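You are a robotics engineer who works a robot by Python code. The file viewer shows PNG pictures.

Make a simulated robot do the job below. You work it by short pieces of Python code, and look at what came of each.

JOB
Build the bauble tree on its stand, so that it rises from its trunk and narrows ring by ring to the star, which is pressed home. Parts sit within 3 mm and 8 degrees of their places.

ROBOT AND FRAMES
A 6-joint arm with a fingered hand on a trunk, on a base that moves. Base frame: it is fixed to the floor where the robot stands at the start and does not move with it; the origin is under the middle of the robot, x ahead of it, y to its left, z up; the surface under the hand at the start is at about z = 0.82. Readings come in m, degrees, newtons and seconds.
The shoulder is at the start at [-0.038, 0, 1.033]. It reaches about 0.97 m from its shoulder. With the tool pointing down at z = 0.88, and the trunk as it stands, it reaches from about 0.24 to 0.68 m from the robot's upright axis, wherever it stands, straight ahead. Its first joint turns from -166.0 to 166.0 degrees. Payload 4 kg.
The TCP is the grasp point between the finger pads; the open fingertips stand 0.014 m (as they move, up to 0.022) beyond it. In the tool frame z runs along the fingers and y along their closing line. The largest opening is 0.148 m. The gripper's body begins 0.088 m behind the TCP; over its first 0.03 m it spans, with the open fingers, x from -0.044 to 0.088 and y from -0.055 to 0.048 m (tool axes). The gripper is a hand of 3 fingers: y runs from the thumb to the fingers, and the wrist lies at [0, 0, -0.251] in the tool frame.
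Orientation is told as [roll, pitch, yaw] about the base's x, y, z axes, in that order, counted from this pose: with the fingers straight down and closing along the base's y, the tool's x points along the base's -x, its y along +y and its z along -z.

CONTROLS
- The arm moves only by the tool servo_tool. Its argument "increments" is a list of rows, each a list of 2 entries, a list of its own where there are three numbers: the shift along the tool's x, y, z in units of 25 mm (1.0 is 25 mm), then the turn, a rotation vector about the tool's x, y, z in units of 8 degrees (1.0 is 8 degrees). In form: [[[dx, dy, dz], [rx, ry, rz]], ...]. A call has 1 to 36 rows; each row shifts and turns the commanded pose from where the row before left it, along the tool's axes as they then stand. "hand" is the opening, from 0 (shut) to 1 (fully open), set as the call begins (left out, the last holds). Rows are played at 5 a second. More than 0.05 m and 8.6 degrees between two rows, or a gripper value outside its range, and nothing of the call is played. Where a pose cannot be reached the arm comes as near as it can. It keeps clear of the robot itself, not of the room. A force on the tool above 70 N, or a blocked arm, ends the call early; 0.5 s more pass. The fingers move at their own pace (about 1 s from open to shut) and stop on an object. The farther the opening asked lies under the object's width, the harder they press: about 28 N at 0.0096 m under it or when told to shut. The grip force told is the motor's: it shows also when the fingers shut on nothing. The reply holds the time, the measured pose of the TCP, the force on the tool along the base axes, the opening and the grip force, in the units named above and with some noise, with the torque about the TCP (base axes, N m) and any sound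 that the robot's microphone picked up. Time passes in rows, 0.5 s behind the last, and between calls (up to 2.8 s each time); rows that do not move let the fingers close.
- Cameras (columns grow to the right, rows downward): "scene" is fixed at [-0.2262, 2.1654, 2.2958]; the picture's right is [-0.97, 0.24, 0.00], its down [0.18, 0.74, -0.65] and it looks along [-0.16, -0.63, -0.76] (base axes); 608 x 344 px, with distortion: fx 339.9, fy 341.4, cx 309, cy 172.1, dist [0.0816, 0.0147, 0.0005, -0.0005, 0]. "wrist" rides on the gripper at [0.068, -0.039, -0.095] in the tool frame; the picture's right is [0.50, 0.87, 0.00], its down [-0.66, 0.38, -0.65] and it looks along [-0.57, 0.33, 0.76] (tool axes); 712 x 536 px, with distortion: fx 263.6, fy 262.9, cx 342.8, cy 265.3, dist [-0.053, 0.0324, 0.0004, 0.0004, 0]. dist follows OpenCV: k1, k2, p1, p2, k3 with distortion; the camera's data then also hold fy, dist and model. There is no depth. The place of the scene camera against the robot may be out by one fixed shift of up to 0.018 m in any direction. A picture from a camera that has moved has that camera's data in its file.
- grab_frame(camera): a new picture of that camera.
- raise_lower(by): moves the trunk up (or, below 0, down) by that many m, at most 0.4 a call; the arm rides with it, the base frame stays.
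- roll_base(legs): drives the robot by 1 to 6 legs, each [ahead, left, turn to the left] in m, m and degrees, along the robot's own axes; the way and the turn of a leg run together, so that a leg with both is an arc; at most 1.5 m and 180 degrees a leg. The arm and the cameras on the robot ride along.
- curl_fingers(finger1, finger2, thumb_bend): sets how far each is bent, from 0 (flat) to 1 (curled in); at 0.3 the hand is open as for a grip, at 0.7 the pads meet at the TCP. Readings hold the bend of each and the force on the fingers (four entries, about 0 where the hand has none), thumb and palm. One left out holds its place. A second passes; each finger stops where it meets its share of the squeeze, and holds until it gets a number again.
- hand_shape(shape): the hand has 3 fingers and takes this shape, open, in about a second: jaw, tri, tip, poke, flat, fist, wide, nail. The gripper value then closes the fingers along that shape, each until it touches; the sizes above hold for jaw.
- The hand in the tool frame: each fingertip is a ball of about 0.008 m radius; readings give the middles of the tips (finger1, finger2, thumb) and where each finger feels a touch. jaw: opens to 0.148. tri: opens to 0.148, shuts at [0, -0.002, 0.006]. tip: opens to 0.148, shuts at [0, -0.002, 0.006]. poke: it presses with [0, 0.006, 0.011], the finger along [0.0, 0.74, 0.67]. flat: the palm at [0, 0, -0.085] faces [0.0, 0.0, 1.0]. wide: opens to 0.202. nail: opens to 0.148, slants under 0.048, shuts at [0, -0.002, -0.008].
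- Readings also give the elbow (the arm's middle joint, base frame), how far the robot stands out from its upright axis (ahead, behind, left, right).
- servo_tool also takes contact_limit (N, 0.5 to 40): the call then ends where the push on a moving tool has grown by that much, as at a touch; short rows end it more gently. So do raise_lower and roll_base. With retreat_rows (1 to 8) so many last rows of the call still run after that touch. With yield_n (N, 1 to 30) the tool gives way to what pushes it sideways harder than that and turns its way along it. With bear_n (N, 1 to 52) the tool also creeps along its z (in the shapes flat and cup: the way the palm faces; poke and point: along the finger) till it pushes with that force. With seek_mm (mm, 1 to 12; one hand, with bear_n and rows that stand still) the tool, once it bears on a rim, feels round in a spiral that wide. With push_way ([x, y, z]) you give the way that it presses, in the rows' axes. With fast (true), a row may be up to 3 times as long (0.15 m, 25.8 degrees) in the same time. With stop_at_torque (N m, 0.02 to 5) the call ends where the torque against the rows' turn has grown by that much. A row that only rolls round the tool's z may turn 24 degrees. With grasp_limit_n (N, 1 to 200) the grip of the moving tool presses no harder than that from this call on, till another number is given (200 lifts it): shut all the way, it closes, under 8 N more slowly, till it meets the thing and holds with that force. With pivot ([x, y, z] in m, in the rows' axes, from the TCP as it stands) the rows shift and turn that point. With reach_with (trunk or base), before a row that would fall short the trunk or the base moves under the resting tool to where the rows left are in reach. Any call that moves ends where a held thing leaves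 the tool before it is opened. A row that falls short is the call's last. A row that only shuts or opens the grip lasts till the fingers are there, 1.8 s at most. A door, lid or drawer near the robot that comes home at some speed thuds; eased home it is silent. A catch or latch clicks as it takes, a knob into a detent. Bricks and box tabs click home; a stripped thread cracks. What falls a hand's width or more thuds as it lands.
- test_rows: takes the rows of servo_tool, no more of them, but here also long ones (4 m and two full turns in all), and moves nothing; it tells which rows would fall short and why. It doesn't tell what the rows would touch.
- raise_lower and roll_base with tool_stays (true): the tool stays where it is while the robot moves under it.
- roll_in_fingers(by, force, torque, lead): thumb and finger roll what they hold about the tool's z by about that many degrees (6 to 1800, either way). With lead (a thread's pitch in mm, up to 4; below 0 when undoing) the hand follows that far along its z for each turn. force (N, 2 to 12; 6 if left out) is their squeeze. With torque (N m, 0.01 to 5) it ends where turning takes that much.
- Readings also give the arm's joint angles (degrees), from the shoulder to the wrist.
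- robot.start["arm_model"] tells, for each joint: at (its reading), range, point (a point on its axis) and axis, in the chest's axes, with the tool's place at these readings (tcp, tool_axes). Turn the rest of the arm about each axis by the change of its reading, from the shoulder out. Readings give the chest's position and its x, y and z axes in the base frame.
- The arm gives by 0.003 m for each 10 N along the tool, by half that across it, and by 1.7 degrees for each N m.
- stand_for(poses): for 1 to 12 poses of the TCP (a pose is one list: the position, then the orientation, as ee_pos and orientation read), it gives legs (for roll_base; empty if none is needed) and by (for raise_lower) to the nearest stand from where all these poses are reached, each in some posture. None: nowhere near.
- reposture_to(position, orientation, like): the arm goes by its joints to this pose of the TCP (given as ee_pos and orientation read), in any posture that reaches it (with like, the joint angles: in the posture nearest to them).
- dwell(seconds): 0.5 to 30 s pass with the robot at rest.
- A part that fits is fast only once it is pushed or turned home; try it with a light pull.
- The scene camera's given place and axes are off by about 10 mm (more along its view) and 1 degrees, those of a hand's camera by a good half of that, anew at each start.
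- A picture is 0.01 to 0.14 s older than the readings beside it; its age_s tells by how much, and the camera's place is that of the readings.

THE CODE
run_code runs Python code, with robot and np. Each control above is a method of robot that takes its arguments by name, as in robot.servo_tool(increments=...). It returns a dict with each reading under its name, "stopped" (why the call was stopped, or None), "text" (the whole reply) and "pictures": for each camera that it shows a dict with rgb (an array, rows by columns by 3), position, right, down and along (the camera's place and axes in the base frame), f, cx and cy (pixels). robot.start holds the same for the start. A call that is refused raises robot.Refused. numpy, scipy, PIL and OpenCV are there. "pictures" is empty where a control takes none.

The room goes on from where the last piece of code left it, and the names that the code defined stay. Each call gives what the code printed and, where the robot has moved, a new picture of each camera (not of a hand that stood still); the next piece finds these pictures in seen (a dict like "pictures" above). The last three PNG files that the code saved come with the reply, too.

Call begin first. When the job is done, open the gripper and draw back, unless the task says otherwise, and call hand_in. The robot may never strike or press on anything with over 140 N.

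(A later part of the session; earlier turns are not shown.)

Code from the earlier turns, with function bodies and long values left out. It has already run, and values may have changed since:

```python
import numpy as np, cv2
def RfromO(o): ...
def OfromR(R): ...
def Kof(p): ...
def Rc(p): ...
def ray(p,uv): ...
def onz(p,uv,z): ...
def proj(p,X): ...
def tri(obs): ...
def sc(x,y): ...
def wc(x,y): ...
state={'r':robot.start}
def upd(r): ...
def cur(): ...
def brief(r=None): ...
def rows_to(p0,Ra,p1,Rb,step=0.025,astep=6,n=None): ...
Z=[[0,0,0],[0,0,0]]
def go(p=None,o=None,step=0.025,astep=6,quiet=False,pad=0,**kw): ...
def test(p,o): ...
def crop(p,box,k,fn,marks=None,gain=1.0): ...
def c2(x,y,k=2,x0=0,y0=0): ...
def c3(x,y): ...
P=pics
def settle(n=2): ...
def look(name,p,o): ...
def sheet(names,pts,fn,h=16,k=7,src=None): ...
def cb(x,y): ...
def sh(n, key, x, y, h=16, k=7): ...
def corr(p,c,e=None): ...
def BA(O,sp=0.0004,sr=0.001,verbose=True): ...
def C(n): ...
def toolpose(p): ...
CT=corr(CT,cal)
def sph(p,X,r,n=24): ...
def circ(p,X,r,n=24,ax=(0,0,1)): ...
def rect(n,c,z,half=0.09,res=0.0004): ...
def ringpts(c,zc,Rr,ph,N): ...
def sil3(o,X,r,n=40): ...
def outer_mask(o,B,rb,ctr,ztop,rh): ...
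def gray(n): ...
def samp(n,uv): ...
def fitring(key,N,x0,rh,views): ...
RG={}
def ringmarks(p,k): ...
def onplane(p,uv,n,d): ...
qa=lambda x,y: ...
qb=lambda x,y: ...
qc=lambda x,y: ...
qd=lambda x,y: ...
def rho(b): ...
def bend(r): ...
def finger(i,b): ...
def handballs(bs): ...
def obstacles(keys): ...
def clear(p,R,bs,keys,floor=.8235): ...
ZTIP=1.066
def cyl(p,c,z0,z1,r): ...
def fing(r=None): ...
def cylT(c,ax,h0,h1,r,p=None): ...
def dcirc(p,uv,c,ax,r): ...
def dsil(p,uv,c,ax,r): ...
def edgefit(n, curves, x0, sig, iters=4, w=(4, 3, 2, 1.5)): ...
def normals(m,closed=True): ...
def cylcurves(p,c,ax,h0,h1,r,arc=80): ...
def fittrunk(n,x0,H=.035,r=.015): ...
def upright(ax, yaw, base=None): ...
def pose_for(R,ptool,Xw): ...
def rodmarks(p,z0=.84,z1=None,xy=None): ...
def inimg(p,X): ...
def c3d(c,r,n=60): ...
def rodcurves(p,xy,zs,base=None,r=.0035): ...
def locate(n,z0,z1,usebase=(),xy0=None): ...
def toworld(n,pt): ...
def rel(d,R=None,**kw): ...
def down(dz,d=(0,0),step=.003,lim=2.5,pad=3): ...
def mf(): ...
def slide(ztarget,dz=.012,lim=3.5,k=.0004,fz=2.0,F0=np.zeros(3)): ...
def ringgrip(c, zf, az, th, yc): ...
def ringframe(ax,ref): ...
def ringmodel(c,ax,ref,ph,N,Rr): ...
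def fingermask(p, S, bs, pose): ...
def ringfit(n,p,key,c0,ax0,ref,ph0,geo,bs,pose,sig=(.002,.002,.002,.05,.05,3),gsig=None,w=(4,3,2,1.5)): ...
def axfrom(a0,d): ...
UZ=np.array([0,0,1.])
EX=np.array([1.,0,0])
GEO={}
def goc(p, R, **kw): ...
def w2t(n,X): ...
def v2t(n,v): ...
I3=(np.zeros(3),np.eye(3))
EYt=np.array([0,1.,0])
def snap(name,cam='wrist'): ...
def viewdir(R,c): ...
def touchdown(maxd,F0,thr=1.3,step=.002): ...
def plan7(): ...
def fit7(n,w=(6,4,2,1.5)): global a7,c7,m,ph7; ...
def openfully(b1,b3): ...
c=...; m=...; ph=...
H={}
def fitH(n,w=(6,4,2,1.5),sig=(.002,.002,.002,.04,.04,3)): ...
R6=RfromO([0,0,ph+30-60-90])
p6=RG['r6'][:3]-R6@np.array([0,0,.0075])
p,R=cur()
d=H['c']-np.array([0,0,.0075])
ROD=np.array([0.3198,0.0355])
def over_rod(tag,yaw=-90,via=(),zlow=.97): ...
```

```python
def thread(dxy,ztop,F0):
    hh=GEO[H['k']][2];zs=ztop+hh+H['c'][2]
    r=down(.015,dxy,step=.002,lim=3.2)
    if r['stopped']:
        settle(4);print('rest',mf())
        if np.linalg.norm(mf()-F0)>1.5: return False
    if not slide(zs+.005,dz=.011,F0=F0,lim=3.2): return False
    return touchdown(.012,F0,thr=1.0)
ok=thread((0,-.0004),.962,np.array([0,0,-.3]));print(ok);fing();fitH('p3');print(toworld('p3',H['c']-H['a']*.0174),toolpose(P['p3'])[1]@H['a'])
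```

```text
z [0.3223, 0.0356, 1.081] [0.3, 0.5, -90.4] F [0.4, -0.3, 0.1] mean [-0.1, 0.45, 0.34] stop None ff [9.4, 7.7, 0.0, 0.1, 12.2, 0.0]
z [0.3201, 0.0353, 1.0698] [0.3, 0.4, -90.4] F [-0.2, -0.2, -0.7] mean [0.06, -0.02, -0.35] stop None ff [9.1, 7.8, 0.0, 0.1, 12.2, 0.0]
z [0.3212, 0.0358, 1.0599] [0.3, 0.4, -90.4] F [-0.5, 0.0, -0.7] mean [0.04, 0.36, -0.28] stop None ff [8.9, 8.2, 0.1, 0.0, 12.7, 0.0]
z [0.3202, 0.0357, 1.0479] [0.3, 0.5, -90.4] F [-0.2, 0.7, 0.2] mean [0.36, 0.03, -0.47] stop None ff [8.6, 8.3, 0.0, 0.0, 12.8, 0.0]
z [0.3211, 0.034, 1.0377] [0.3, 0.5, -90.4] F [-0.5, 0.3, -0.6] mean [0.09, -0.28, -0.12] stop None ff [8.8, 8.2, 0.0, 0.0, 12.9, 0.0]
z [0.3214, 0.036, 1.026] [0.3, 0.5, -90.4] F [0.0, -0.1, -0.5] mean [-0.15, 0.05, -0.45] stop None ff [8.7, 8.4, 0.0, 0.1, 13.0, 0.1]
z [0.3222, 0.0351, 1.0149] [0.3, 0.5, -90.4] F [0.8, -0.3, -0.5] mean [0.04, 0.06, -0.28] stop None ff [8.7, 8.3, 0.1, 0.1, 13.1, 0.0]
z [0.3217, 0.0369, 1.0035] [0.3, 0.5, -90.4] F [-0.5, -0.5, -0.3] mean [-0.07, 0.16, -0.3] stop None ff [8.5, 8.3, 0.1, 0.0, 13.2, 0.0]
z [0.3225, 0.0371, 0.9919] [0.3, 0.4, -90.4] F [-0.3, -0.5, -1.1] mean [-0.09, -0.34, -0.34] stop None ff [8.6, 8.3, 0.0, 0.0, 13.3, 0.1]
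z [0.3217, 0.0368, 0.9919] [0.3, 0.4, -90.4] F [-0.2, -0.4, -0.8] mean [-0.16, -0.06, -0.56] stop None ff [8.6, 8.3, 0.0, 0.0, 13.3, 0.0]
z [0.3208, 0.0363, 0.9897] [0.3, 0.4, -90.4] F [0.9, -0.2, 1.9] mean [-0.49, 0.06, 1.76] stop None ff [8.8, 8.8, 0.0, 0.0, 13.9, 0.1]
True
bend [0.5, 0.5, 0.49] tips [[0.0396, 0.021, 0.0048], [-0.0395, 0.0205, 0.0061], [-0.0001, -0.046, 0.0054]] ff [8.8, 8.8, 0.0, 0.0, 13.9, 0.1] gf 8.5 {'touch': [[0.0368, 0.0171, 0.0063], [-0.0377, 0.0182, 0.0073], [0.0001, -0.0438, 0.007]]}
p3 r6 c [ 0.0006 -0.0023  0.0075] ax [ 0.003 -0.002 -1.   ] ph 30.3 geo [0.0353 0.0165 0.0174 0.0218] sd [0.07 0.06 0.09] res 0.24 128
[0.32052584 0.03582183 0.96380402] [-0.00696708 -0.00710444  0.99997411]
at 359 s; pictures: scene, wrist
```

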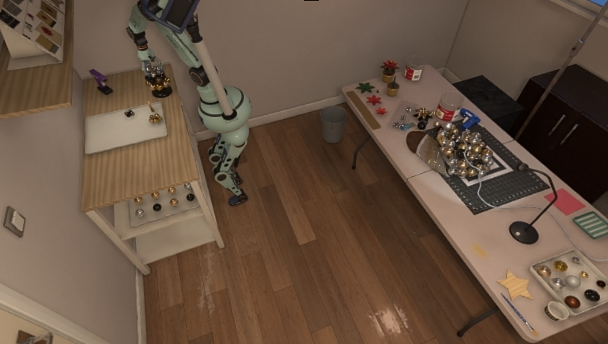

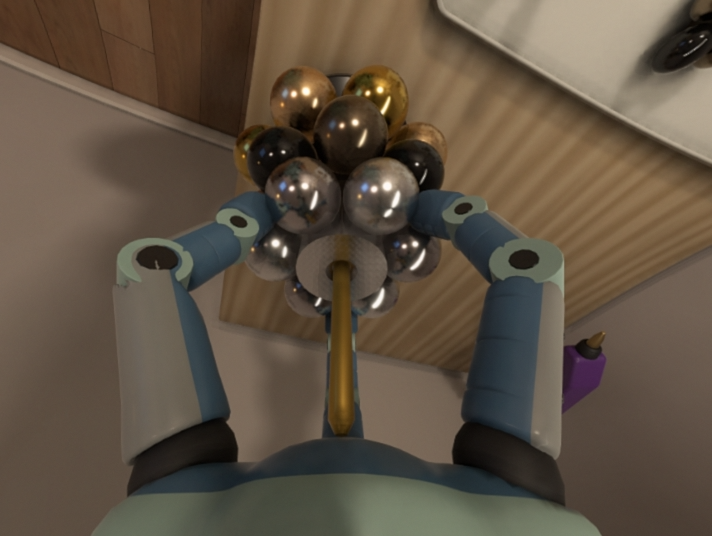

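```python
r=upd(robot.servo_tool(increments=[Z]*5,hand=.70));fing();print(mf());fitH('p4');print(toworld('p4',H['c']-H['a']*.0174),toolpose(P['p4'])[1]@H['a'])
rel([0,0,.04],step=.008,contact_limit=4);rel([0,0,.085],step=.02,pad=2);snap('p5')
print(onz(C('p5'),proj(C('p5'),np.r_[ROD,ZTIP]),ZTIP))
crop('p5',(230,30,480,300),4.5,'a.png',marks=rodmarks(C('p5'),z0=1.0),gain=1.2)
```

```text
bend [0.42, 0.42, 0.42] tips [[0.052, 0.0295, 0.0063], [-0.0517, 0.0299, 0.0061], [-0.0003, -0.0599, 0.0071]] ff [0.1, 0.0, 0.1, 0.1, 0.1, 0.0] gf 0.1 {}
[0.1  0.04 0.77]
p4 r6 c [ 0.0008 -0.0022  0.0071] ax [ 0.012  0.01  -1.   ] ph 30.3 geo [0.0353 0.0165 0.0174 0.0218] sd [0.06 0.05 0.09] res 0.33 154
[0.32005277 0.0356541  0.96481387] [0.00460843 0.00295028 1.00004359]
t 362.8 pos [0.3219, 0.0368, 1.0287] ori [0.3, 0.4, -90.4] F [-0.2, -0.2, -0.5] T [0.02, 0.01, -0.01] open 0.1044 gf 0.0 stop None
t 364.3 pos [0.3222, 0.036, 1.1145] ori [0.3, 0.4, -90.4] F [-0.2, -0.7, 0.3] T [0.01, 0.0, -0.04] open 0.1044 gf 0.0 stop None
[0.31980699 0.03548841 1.066     ]
at 364 s; pictures: scene, wrist, a.png
```

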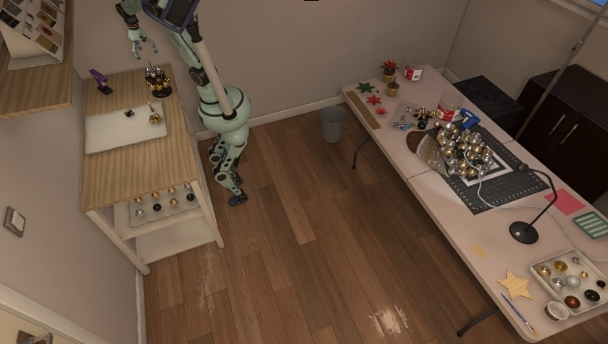

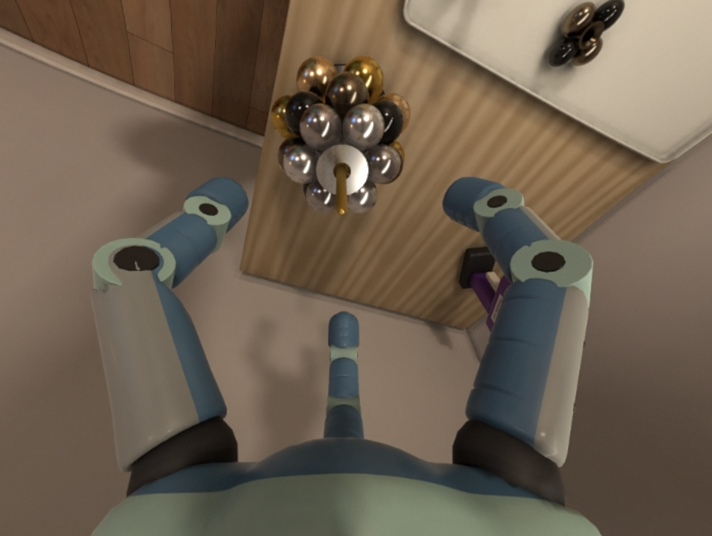

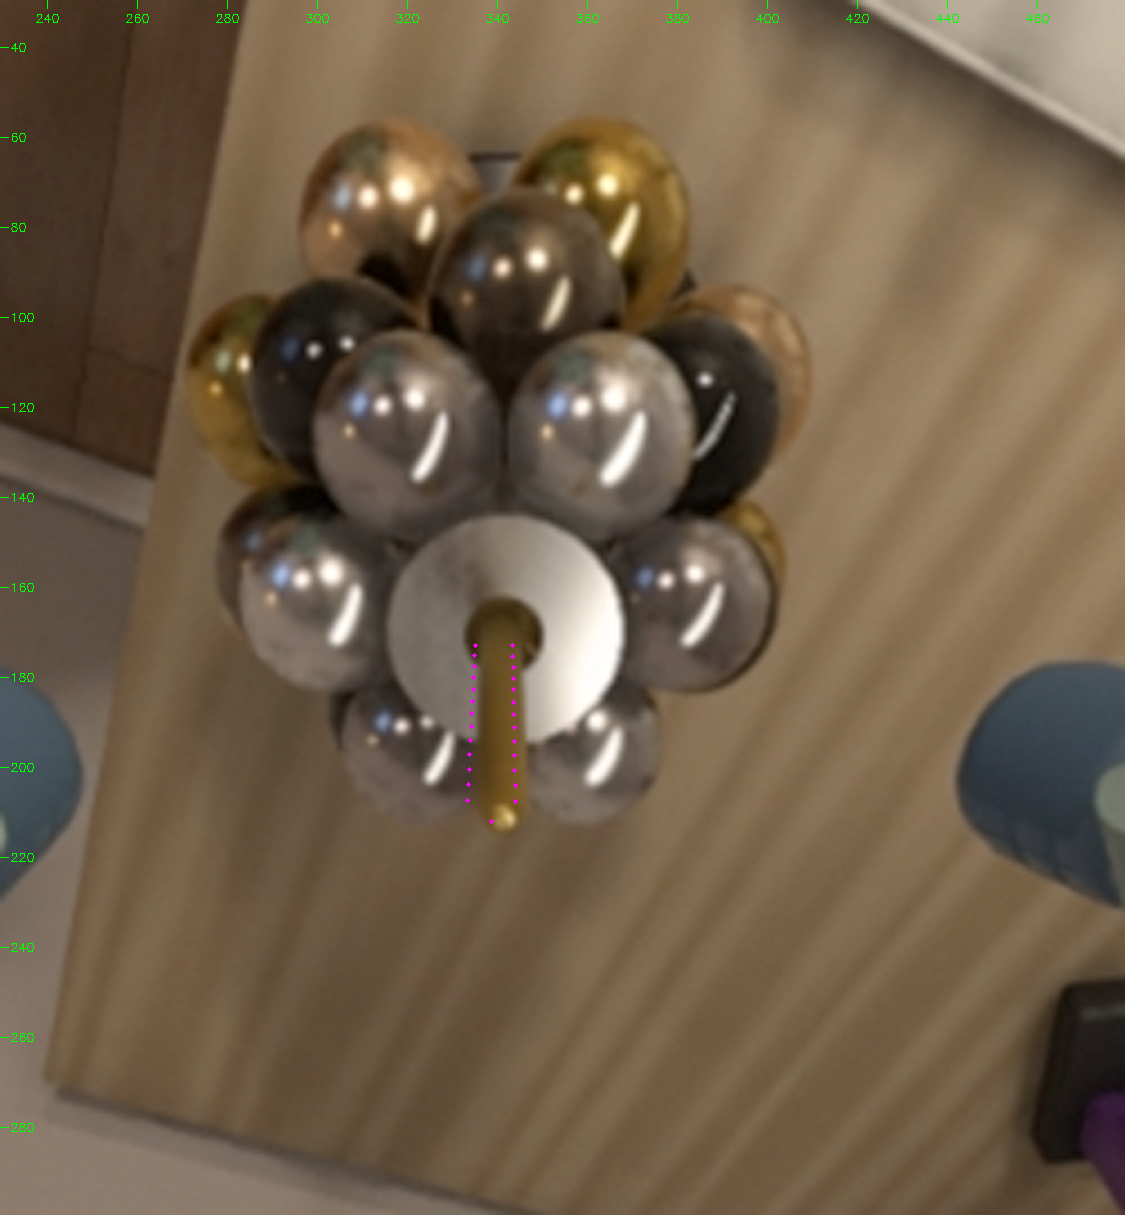

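```python
x=RG['r5'];R5=RfromO([0,0,x[5]+216-180-90]);g5=np.array([0,.0086,.0065]);p5=x[:3]-R5@g5
print(OfromR(R5),clear(p5,R5,(.47,.47,.47),['r5','star','r4']))
go([0.33,0.20,1.11],[0,0,-60],step=.025,quiet=True)
go([0.35,0.32,1.0],R5,step=.025,quiet=True,hand=.59)
look('q1',p5+[0,0,.06],R5);fing()
c,ax,ph,GEO['r5'],m=ringfit('q1',C('q1'),'r5',RG['r5'][:3],UZ,EX,RG['r5'][5],[.026,.014,.0146,.0148],state['r']['bend'],toolpose(P['q1']),sig=(.002,.002,.0003,.001,.001,3),gsig=(.001,.001,.0005,.002),w=(6,4,2,1.5))
crop('q1',(230,80,480,330),5,'a.png',marks=m,gain=1.1)
```

```text
[  0.           0.         -24.93818834] [(('f2', 'r5'), 6.3), (('f1', 'r5'), 6.3), (('f1', 'floor'), 6.5), (('f2', 'floor'), 6.5), (('f3', 'floor'), 6.5), (('f3', 'r5'), 10.5)]
q1 [0.3458, 0.3189, 0.9048] [0.0, 0.0, -25.0] [14.4, 18.3, 0.0, 131.7, 4.5, 23.3, -75.6]
bend [0.47, 0.46, 0.46] tips [[0.0454, 0.0261, 0.0058], [-0.0449, 0.0254, 0.0057], [0.0003, -0.0521, 0.0067]] ff [0.1, 0.1, 0.0, 0.0, 0.0, 0.0] gf 0.0 {}
q1 r5 c [0.3489 0.3278 0.8385] ax [0. 0. 1.] ph 29.2 geo [0.0252 0.0144 0.0154 0.0144] sd [0.17 0.05 0.3 ] res 0.2 161
at 370 s; pictures: scene, wrist, a.png
```

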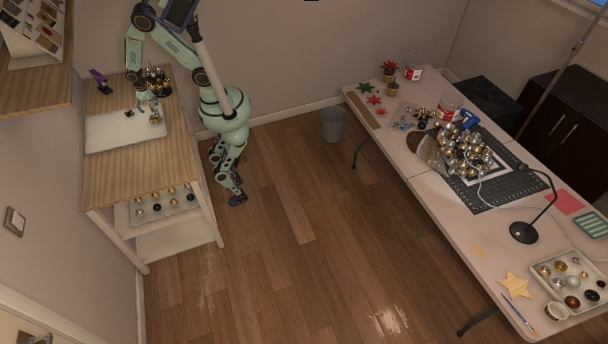

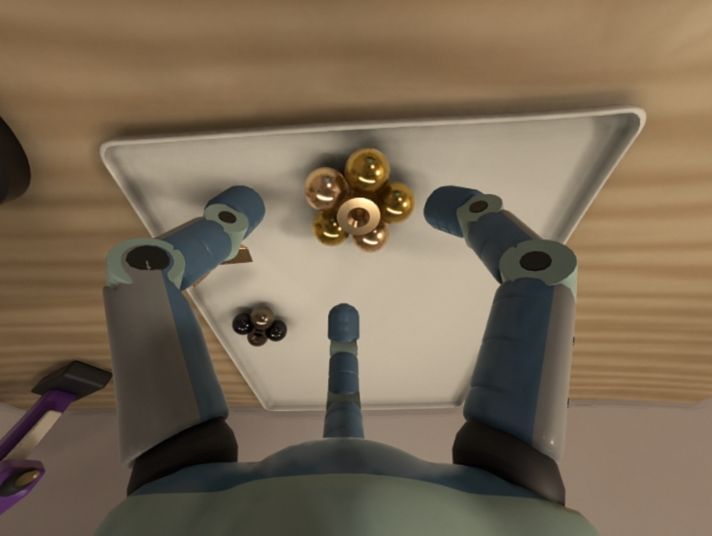

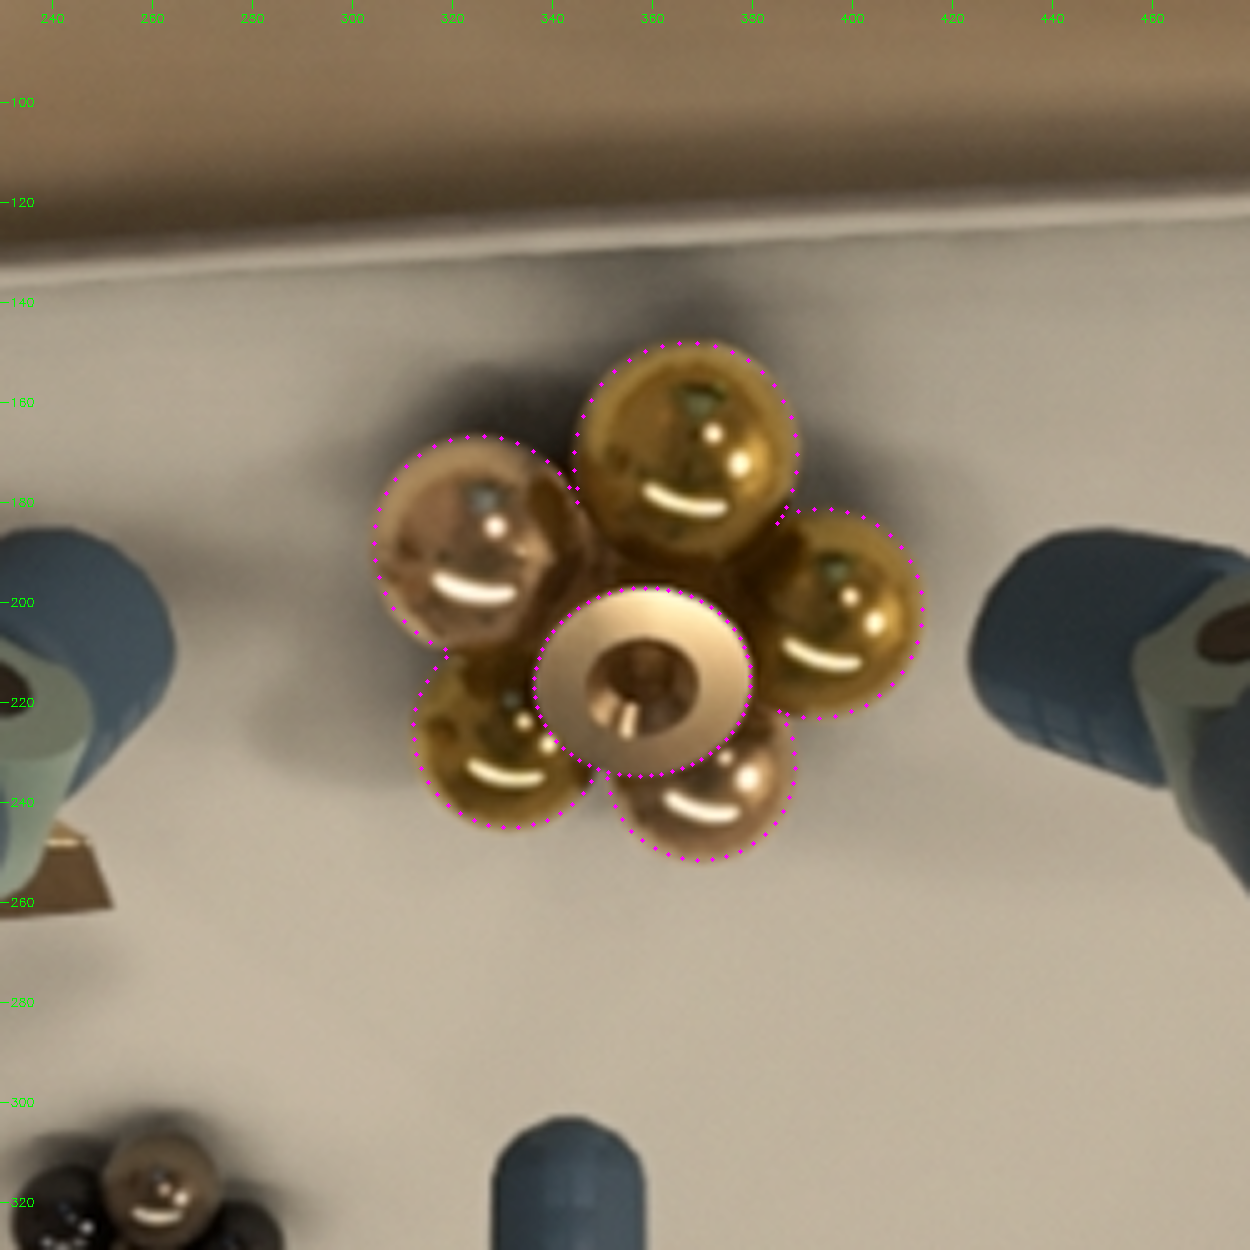

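```python
GEO['r5'][2]=.015
def pick(k,c,R,g,ph0,tag,hand,lim):
    p=c-R@g;S=(.002,.002,.002,.005,.005,3)
    goc(p+[0,0,.026],R,step=.01,contact_limit=4,pad=1,quiet=True)
    r=goc(p+[0,0,.002],R,step=.004,contact_limit=3.5,pad=3);print(mf());snap(tag+'2')
    if r['stopped']: return False
    H.update(k=k,c=w2t(tag+'2',c),a=v2t(tag+'2',UZ),ph=ph0);fitH(tag+'2',sig=S)
    p,R=cur();d=H['c']-g;rel(R@d,step=.002,pad=3,quiet=True);H['c']=H['c']-d;fitH(tag+'3',sig=S);print(mf())
    upd(robot.servo_tool(increments=[Z]*6,hand=hand,grasp_limit_n=lim));fing();print(mf());fitH(tag+'4')
    rel([0,0,.015],step=.003,pad=4);fing();print(mf());fitH(tag+'5')
    crop(tag+'5',(250,170,450,340),6,'a.png',marks=H['m'],gain=1.3)
    return True
R5=RfromO([0,0,ph+216-180-90])
pick('r5',np.r_[c[:2],.8387],R5,np.array([0,.0084,.0065]),180.,'q',.36,7)
```

```text
t 373.4 pos [0.3452, 0.3204, 0.8489] ori [0.1, -0.1, -24.8] F [-0.6, 0.0, 0.0] T [-0.03, -0.01, 0.02] open 0.0876 gf 0.0 stop None
[0.19 0.08 0.11]
q2 r5 c [0.0001 0.0073 0.0087] ax [-0.014  0.011 -1.   ] ph 180.3 geo [0.0252 0.0144 0.015  0.0144] sd [0.1  0.08 0.13] res 0.3 147
q3 r5 c [0.0002 0.0084 0.0069] ax [-0.011  0.007 -1.   ] ph 180.2 geo [0.0252 0.0144 0.015  0.0144] sd [0.1  0.09 0.14] res 0.31 148
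[ 0.06  0.09 -0.02]
bend [0.54, 0.54, 0.53] tips [[0.0337, 0.0188, 0.0053], [-0.0341, 0.0177, 0.0059], [0.0001, -0.0377, 0.0049]] ff [5.5, 6.0, 0.0, 0.1, 5.7, 0.1] gf 6.8 {'touch': [[0.03, 0.0176, 0.0057], [-0.03, 0.0168, 0.0066], [-0.0007, -0.0317, 0.0056]]}
[ 0.15 -0.08 -0.19]
q4 r5 c [0.0006 0.0073 0.0061] ax [-0.008  0.011 -1.   ] ph 180.0 geo [0.0252 0.0144 0.015  0.0144] sd [0.13 0.11 0.17] res 0.24 112
t 378.2 pos [0.3449, 0.3193, 0.8606] ori [0.1, -0.1, -24.8] F [0.6, -0.2, 0.9] T [-0.03, 0.03, -0.01] open 0.0619 gf 7.5 stop None
bend [0.54, 0.54, 0.53] tips [[0.0337, 0.0188, 0.0053], [-0.0329, 0.019, 0.0056], [0.0001, -0.0377, 0.0049]] ff [5.7, 6.0, 0.0, 0.0, 5.6, 0.1] gf 7.5 {'touch': [[0.0292, 0.0167, 0.0056], [-0.0295, 0.0172, 0.0063], [0.0006, -0.0318, 0.0057]]}
[ 0.03 -0.19 -0.14]
q5 r5 c [0.0008 0.0073 0.006 ] ax [-0.01   0.003 -1.   ] ph 180.3 geo [0.0252 0.0144 0.015  0.0144] sd [0.14 0.12 0.18] res 0.23 114
at 378 s; pictures: scene, wrist, a.png
```

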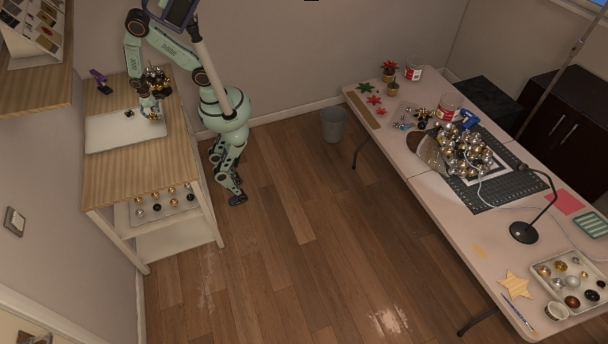

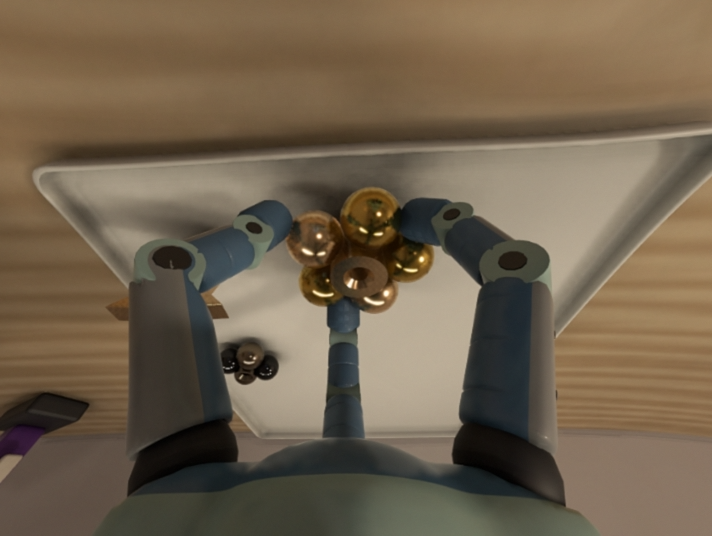

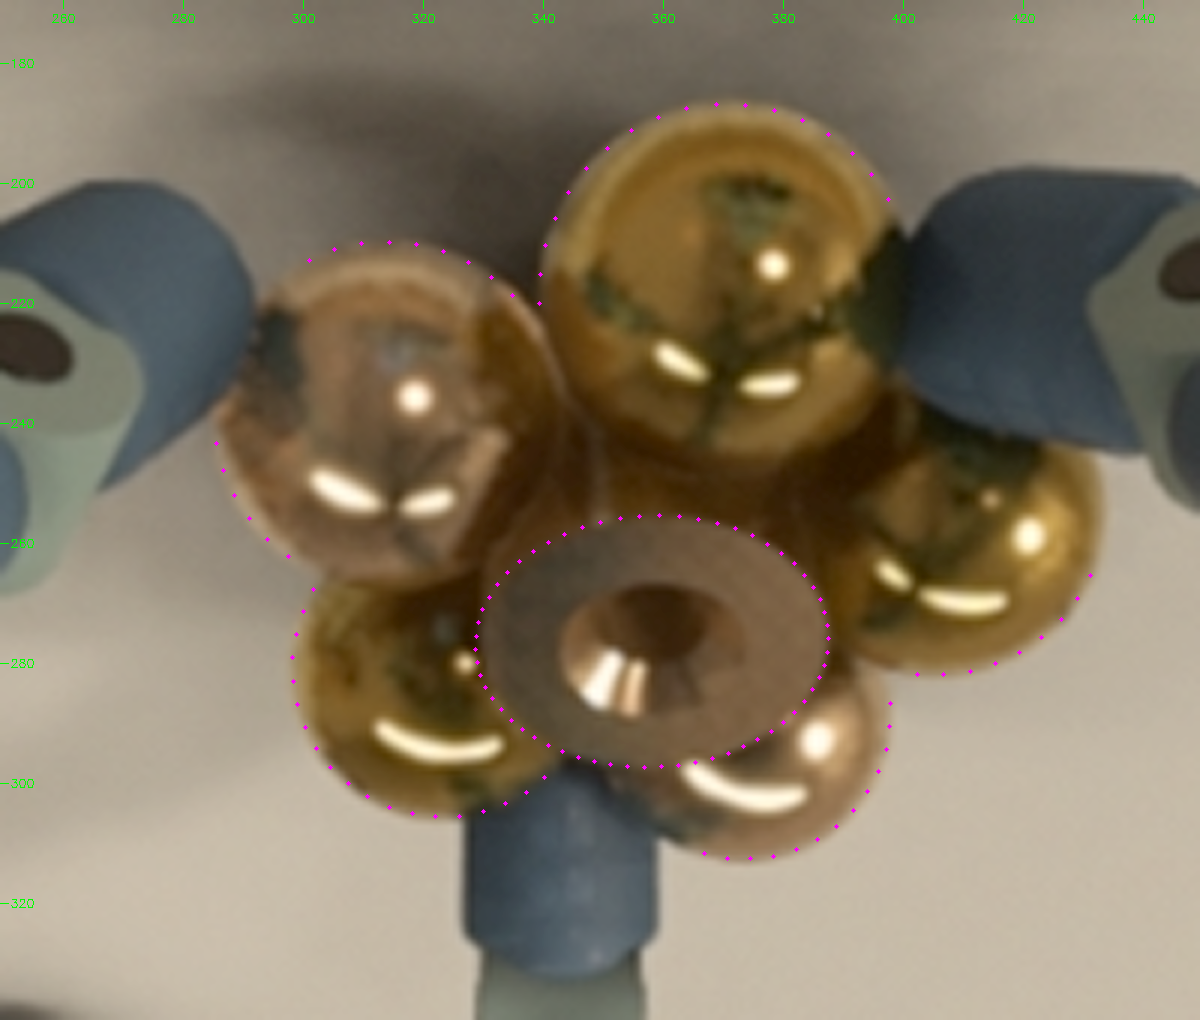

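```python
ROD=np.array([0.3202,0.0355])
rel([0,0,.10],step=.015,quiet=True)
dxy=over_rod('r',via=([0.34,0.26,1.05],),zlow=1.005)
```

```text
ra r5 c [0.0011 0.0072 0.0058] ax [-0.016  0.016 -1.   ] ph 179.8 geo [0.0252 0.0144 0.015  0.0144] sd [0.14 0.11 0.16] res 0.33 123
t 389.0 pos [0.3144, 0.0357, 1.0932] ori [1.0, -1.0, -89.8] F [-0.3, -0.1, 0.3] T [0.01, 0.01, -0.01] open 0.0616 gf 6.5 stop None
bend [0.54, 0.54, 0.53] tips [[0.0329, 0.0195, 0.0051], [-0.0329, 0.019, 0.0056], [0.0001, -0.0377, 0.0049]] ff [6.6, 6.8, 0.0, 0.1, 5.4, 0.0] gf 6.5 {'touch': [[0.03, 0.0176, 0.0069], [-0.0302, 0.0164, 0.0059], [0.0005, -0.0324, 0.0062]]}
rb r5 c [0.0003 0.0077 0.0066] ax [-0.002  0.014 -1.   ] ph 180.5 geo [0.0252 0.0144 0.015  0.0144] sd [0.14 0.1  0.16] res 0.21 111
rb rod [0.316 0.042] d [-4.2  6.5] [0.9  1.43] 0.04
[0.32209768 0.03619529 1.07343469] to ROD [-1.89768142 -0.69528651] to seen [-6.10062775  5.8291767 ] [-0.00396805  0.01917611  0.99984152]
at 389 s; pictures: scene, wrist, a.png
```

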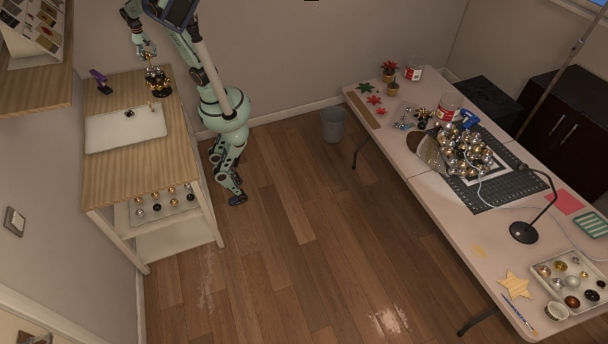

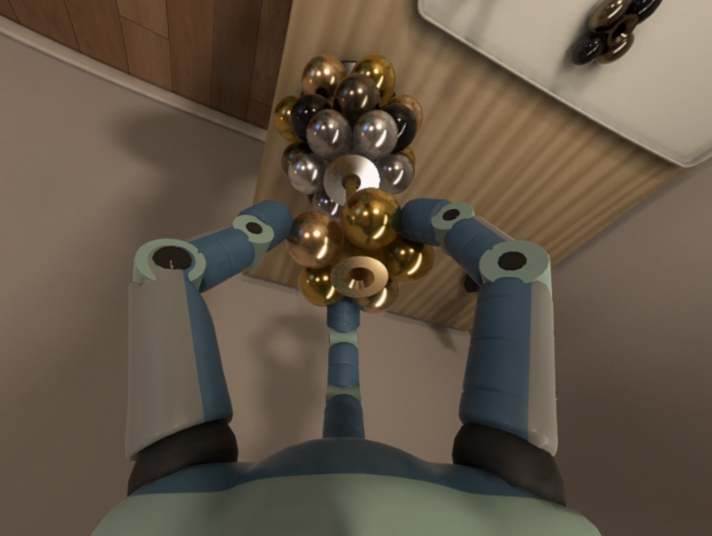

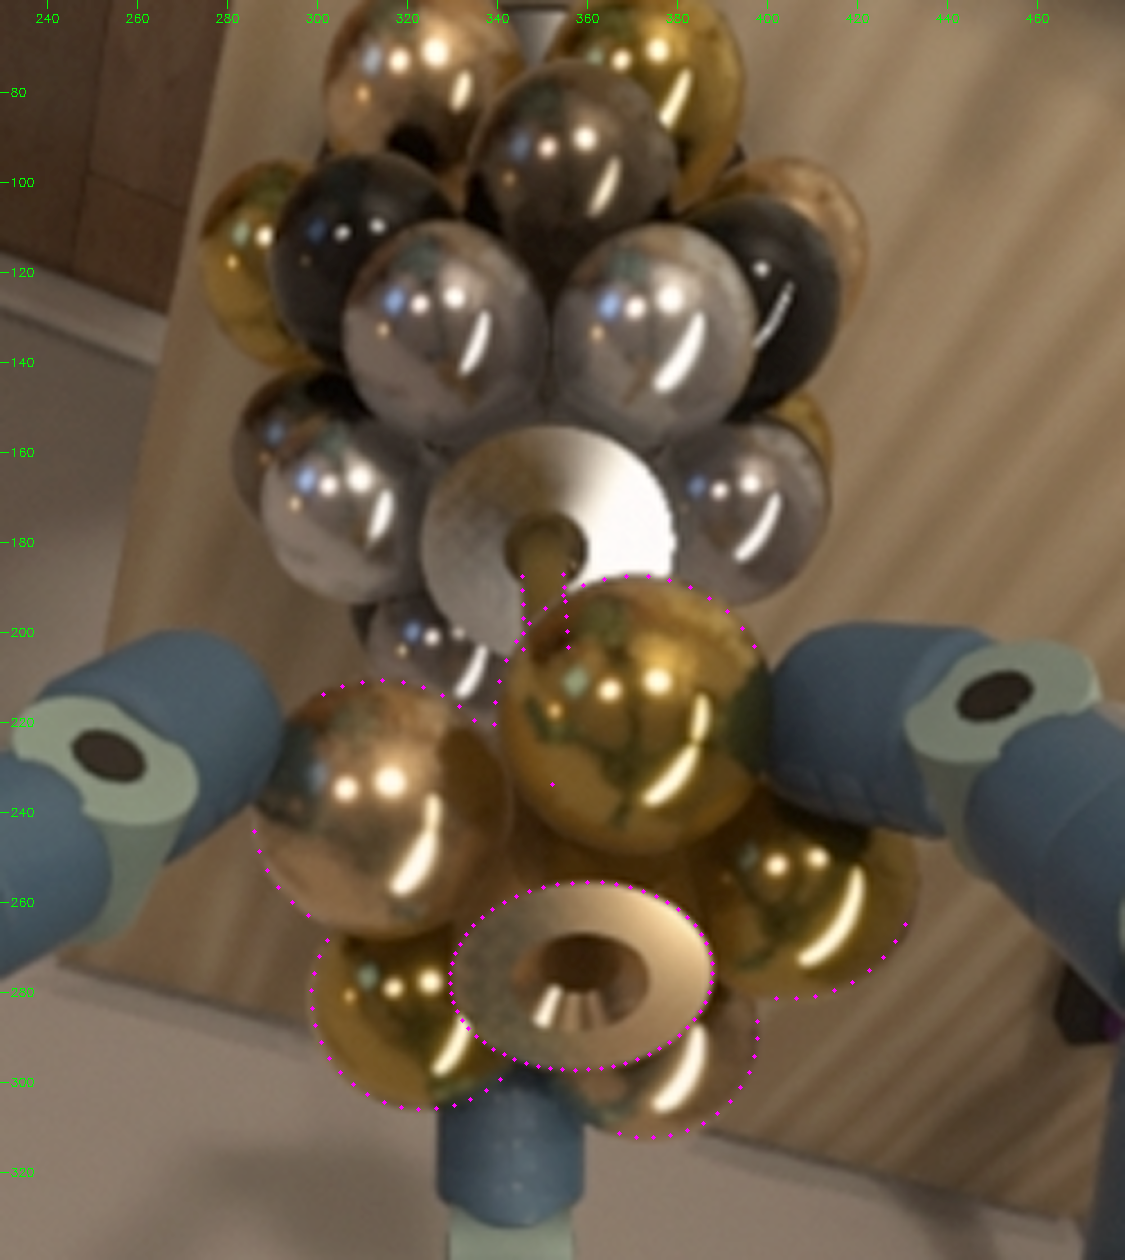

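```python
def hubfit(n,z,rh,keep=None):
    p=C(n);t=c3d([*ROD,z],rh);mask=np.ones(60,bool) if keep is None else keep(proj(p,t))
    def cv_(x):
        m=proj(p,c3d([x[0],x[1],x[2]],rh));return m[mask],normals(m)[mask]
    x,sd,tg,e=edgefit(n,cv_,[*ROD,z],[.002,.002,.0007]);print('hub',x.round(4),(sd*1000).round(2),round(e,2));return x
hx=hubfit('rb',.9985,.0218,lambda m:m[:,1]<186)
bw=toworld('rb',H['c']-H['a']*.015);d=((ROD+hx[:2])/2-bw[:2]);print(d*1000)
ok=thread(d,.9985,np.array([0,0,-.2]));print(ok);fing();fitH('r3');print(toworld('r3',H['c']-H['a']*.015),toolpose(P['r3'])[1]@H['a'])
```

```text
hub [0.3198 0.0377 1.0002] [0.25 0.34 1.2 ] 0.16
[-2.09194403  0.40957566]
z [0.3124, 0.0369, 1.0779] [1.0, -1.0, -89.8] F [0.0, 0.5, -0.1] mean [-0.11, 0.22, -0.63] stop None ff [6.8, 6.9, 0.0, 0.1, 5.5, 0.0]
z [0.3107, 0.0376, 1.0668] [1.0, -1.0, -89.8] F [1.0, -0.3, 0.8] mean [0.04, 0.03, -0.12] stop None ff [7.0, 7.1, 0.0, 0.0, 5.6, 0.0]
z [0.3108, 0.0366, 1.0564] [1.0, -1.0, -89.8] F [0.2, -0.2, -0.4] mean [0.05, -0.2, -0.21] stop None ff [7.0, 7.0, 0.1, 0.0, 5.5, 0.0]
z [0.3111, 0.0364, 1.0454] [1.0, -1.0, -89.8] F [0.7, -0.8, 0.5] mean [0.01, -0.49, 0.08] stop None ff [7.0, 7.1, 0.1, 0.1, 5.5, 0.0]
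z [0.3115, 0.0365, 1.0338] [1.0, -1.0, -89.8] F [-0.4, -0.4, 0.1] mean [0.53, 0.04, -0.15] stop None ff [7.7, 7.2, 0.0, 0.0, 5.8, 0.0]
z [0.3106, 0.0376, 1.0238] [1.0, -1.0, -89.8] F [0.0, -0.1, -0.7] mean [0.21, 0.28, -0.27] stop None ff [7.7, 7.3, 0.0, 0.0, 5.8, 0.1]
z [0.3109, 0.0365, 1.0237] [1.0, -1.0, -89.8] F [0.3, 0.6, 0.3] mean [0.02, 0.06, -0.01] stop None ff [7.4, 7.1, 0.1, 0.0, 6.1, 0.1]
z [0.3116, 0.0368, 1.0221] [1.0, -1.0, -89.8] F [1.2, 0.0, -0.5] mean [0.11, -0.05, -0.09] stop None ff [7.4, 7.0, 0.0, 0.0, 6.0, 0.0]
z [0.3114, 0.0371, 1.0201] [1.0, -1.0, -89.8] F [0.0, 0.3, 2.2] mean [-0.03, 0.2, 2.57] stop None ff [7.8, 7.3, 0.0, 0.0, 6.5, 0.0]
True
bend [0.54, 0.54, 0.54] tips [[0.0326, 0.0195, 0.0052], [-0.0327, 0.0188, 0.0054], [0.0007, -0.0369, 0.0061]] ff [7.8, 7.3, 0.0, 0.0, 6.5, 0.0] gf 7.4 {'touch': [[0.0298, 0.0161, 0.0062], [-0.0302, 0.0175, 0.006], [-0.0004, -0.0323, 0.0063]]}
r3 r5 c [0.0012 0.0069 0.0052] ax [-0.013  0.007 -1.   ] ph 179.8 geo [0.0252 0.0144 0.015  0.0144] sd [0.11 0.09 0.13] res 0.31 103
[0.32007864 0.03726529 1.00016248] [-0.0104729   0.00718686  0.99986729]
at 402 s; pictures: scene, wrist
```

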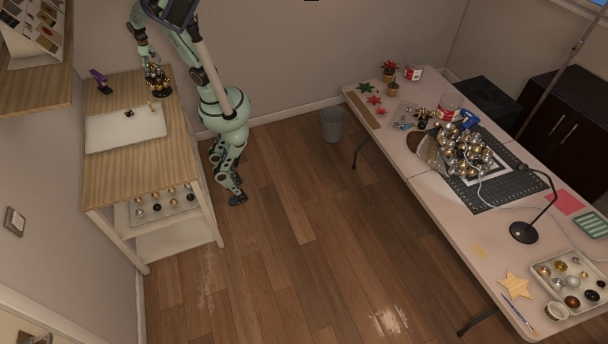

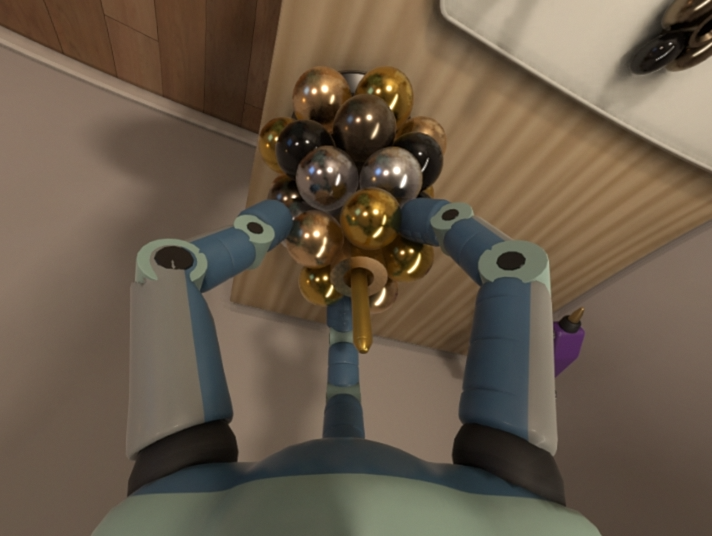

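```python
r=upd(robot.servo_tool(increments=[Z]*5,hand=.60));fing();print(mf());fitH('r4_');print(toworld('r4_',H['c']-H['a']*.015),toolpose(P['r4_'])[1]@H['a'])
rel([0,0,.03],step=.008,contact_limit=4);rel([0,0,.06],step=.02,pad=2,quiet=True);snap('r5_')
x=RG['r4'];R4=RfromO([0,0,x[5]-45-90]);g4=np.array([0,-.006,.007]);p4=x[:3]-R4@g4
print(OfromR(R4),clear(p4,R4,(.51,.51,.51),['r4','star']))
go([0.36,0.18,1.10],R4,step=.025,quiet=True)
go([0.48,0.235,0.99],R4,step=.025,quiet=True,hand=.50)
look('u1',p4+[0,0,.05],R4);fing()
c,ax,ph,GEO['r4'],m=ringfit('u1',C('u1'),'r4',RG['r4'][:3],UZ,EX,RG['r4'][5],[.018,.0115,.012,.0095],state['r']['bend'],toolpose(P['u1']),sig=(.002,.002,.0003,.001,.001,3),gsig=(.001,.001,.0005,.002),w=(6,4,2,1.5))
crop('u1',(260,130,420,290),7,'a.png',marks=m,gain=1.6)
```

```text
bend [0.46, 0.46, 0.46] tips [[0.0461, 0.0264, 0.0065], [-0.0464, 0.0267, 0.0064], [0.0006, -0.0518, 0.005]] ff [0.0, 0.0, 0.0, 0.0, 0.1, 0.1] gf 0.0 {}
[-0.01 -0.01  0.79]
r4_ r5 c [0.0008 0.0075 0.0049] ax [-0.028  0.023 -0.999] ph 180.0 geo [0.0252 0.0144 0.015  0.0144] sd [0.09 0.09 0.15] res 0.33 133
[0.32018904 0.03732836 0.99915115] [ 0.00497801 -0.00790614  0.99987618]
t 405.6 pos [0.3097, 0.037, 1.0488] ori [1.0, -1.1, -89.8] F [0.4, 0.4, 0.2] T [0.0, 0.0, -0.01] open 0.0885 gf 0.1 stop None
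[  0.           0.         -59.42618724] [(('f1', 'floor'), 4.0), (('f2', 'floor'), 4.0), (('f3', 'floor'), 4.0), (('f3', 'r4'), 7.4), (('f2', 'r4'), 8.4), (('f1', 'r4'), 8.4)]
u1 [0.513, 0.242, 0.8946] [0.0, 0.0, -59.6] [20.4, 37.1, 0.0, 95.1, 3.8, 41.3, -45.6]
bend [0.5, 0.5, 0.5] tips [[0.0381, 0.024, 0.0061], [-0.0393, 0.0216, 0.0069], [0.0002, -0.0451, 0.0061]] ff [0.1, 0.0, 0.0, 0.1, 0.0, 0.1] gf 0.1 {}
u1 r4 c [0.5063 0.2392 0.8355] ax [-0. -0.  1.] ph 75.6 geo [0.0179 0.0118 0.0129 0.0101] sd [0.13 0.09 0.3 ] res 0.17 150
at 412 s; pictures: scene, wrist, a.png
```

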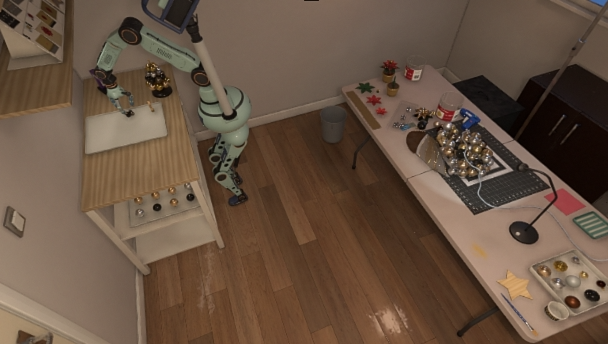

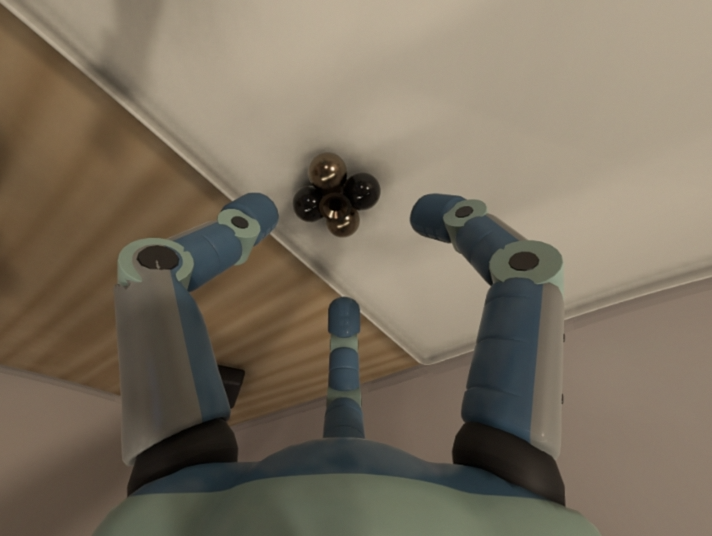

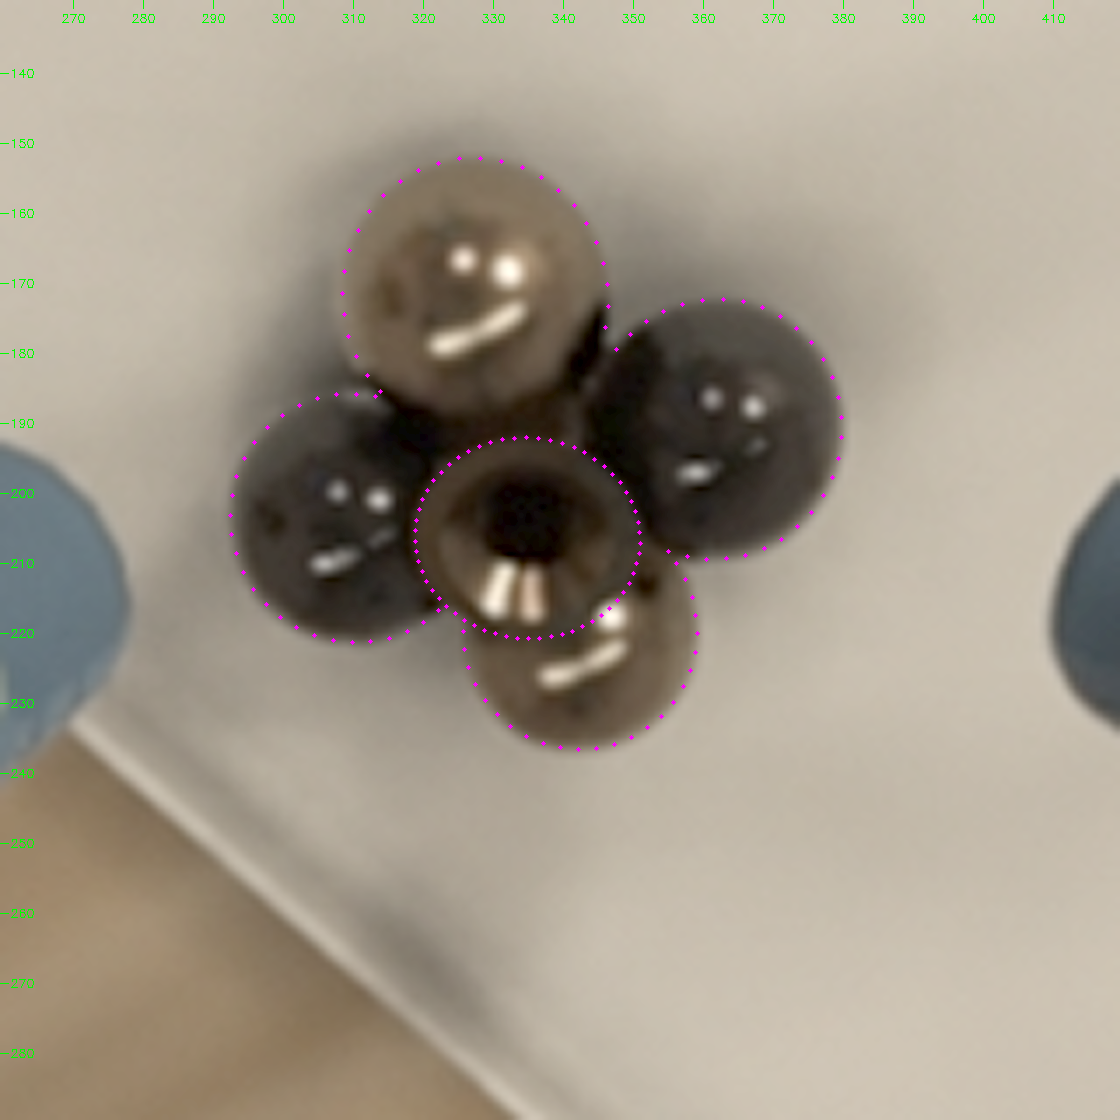

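```python
GEO['r4'][2]=.0125
pick('r4',np.r_[c[:2],.8359],RfromO([0,0,ph-135]),np.array([0,-.006,.0063]),45.,'u',.27,6)
```

```text
t 415.4 pos [0.5114, 0.2426, 0.8436] ori [0.0, 0.0, -59.1] F [-0.9, -0.2, -0.2] T [0.01, -0.03, 0.0] open 0.0738 gf 0.1 stop None
[0.07 0.03 0.09]
u2 r4 c [ 0.0011 -0.0063  0.0084] ax [-0.01   0.013 -1.   ] ph 44.8 geo [0.0179 0.0118 0.0125 0.0101] sd [0.12 0.07 0.15] res 0.21 133
u3 r4 c [-0.0006 -0.0058  0.0059] ax [-0.008  0.012 -1.   ] ph 45.0 geo [0.0179 0.0118 0.0125 0.0101] sd [0.11 0.07 0.14] res 0.21 135
[ 0.06  0.02 -0.09]
bend [0.57, 0.57, 0.56] tips [[0.0279, 0.0155, 0.0062], [-0.0289, 0.0158, 0.005], [0.0001, -0.0324, 0.0054]] ff [4.7, 4.6, 0.0, 0.1, 4.1, 0.0] gf 6.0 {'touch': [[0.0231, 0.0127, 0.0048], [-0.023, 0.0128, 0.0055], [0.0001, -0.0276, 0.0051]]}
[0.07 0.07 0.02]
u4 r4 c [-0.0007 -0.0058  0.0056] ax [ 0.015  0.008 -1.   ] ph 45.2 geo [0.0179 0.0118 0.0125 0.0101] sd [0.16 0.09 0.19] res 0.2 111
t 420.2 pos [0.511, 0.2432, 0.8559] ori [0.0, 0.0, -59.1] F [0.6, -0.1, -0.8] T [-0.01, 0.0, -0.02] open 0.0501 gf 5.5 stop None
bend [0.57, 0.57, 0.56] tips [[0.0279, 0.0155, 0.0062], [-0.0289, 0.0158, 0.005], [0.0001, -0.0324, 0.0054]] ff [4.8, 4.5, 0.0, 0.1, 4.2, 0.0] gf 5.5 {'touch': [[0.0231, 0.0126, 0.0053], [-0.0233, 0.0127, 0.0051], [-0.0003, -0.0274, 0.0045]]}
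[-0.08 -0.44 -0.14]
u5 r4 c [-0.0007 -0.0058  0.0055] ax [ 0.016 -0.001 -1.   ] ph 45.2 geo [0.0179 0.0118 0.0125 0.0101] sd [0.13 0.08 0.17] res 0.21 114
at 420 s; pictures: scene, wrist, a.png
```

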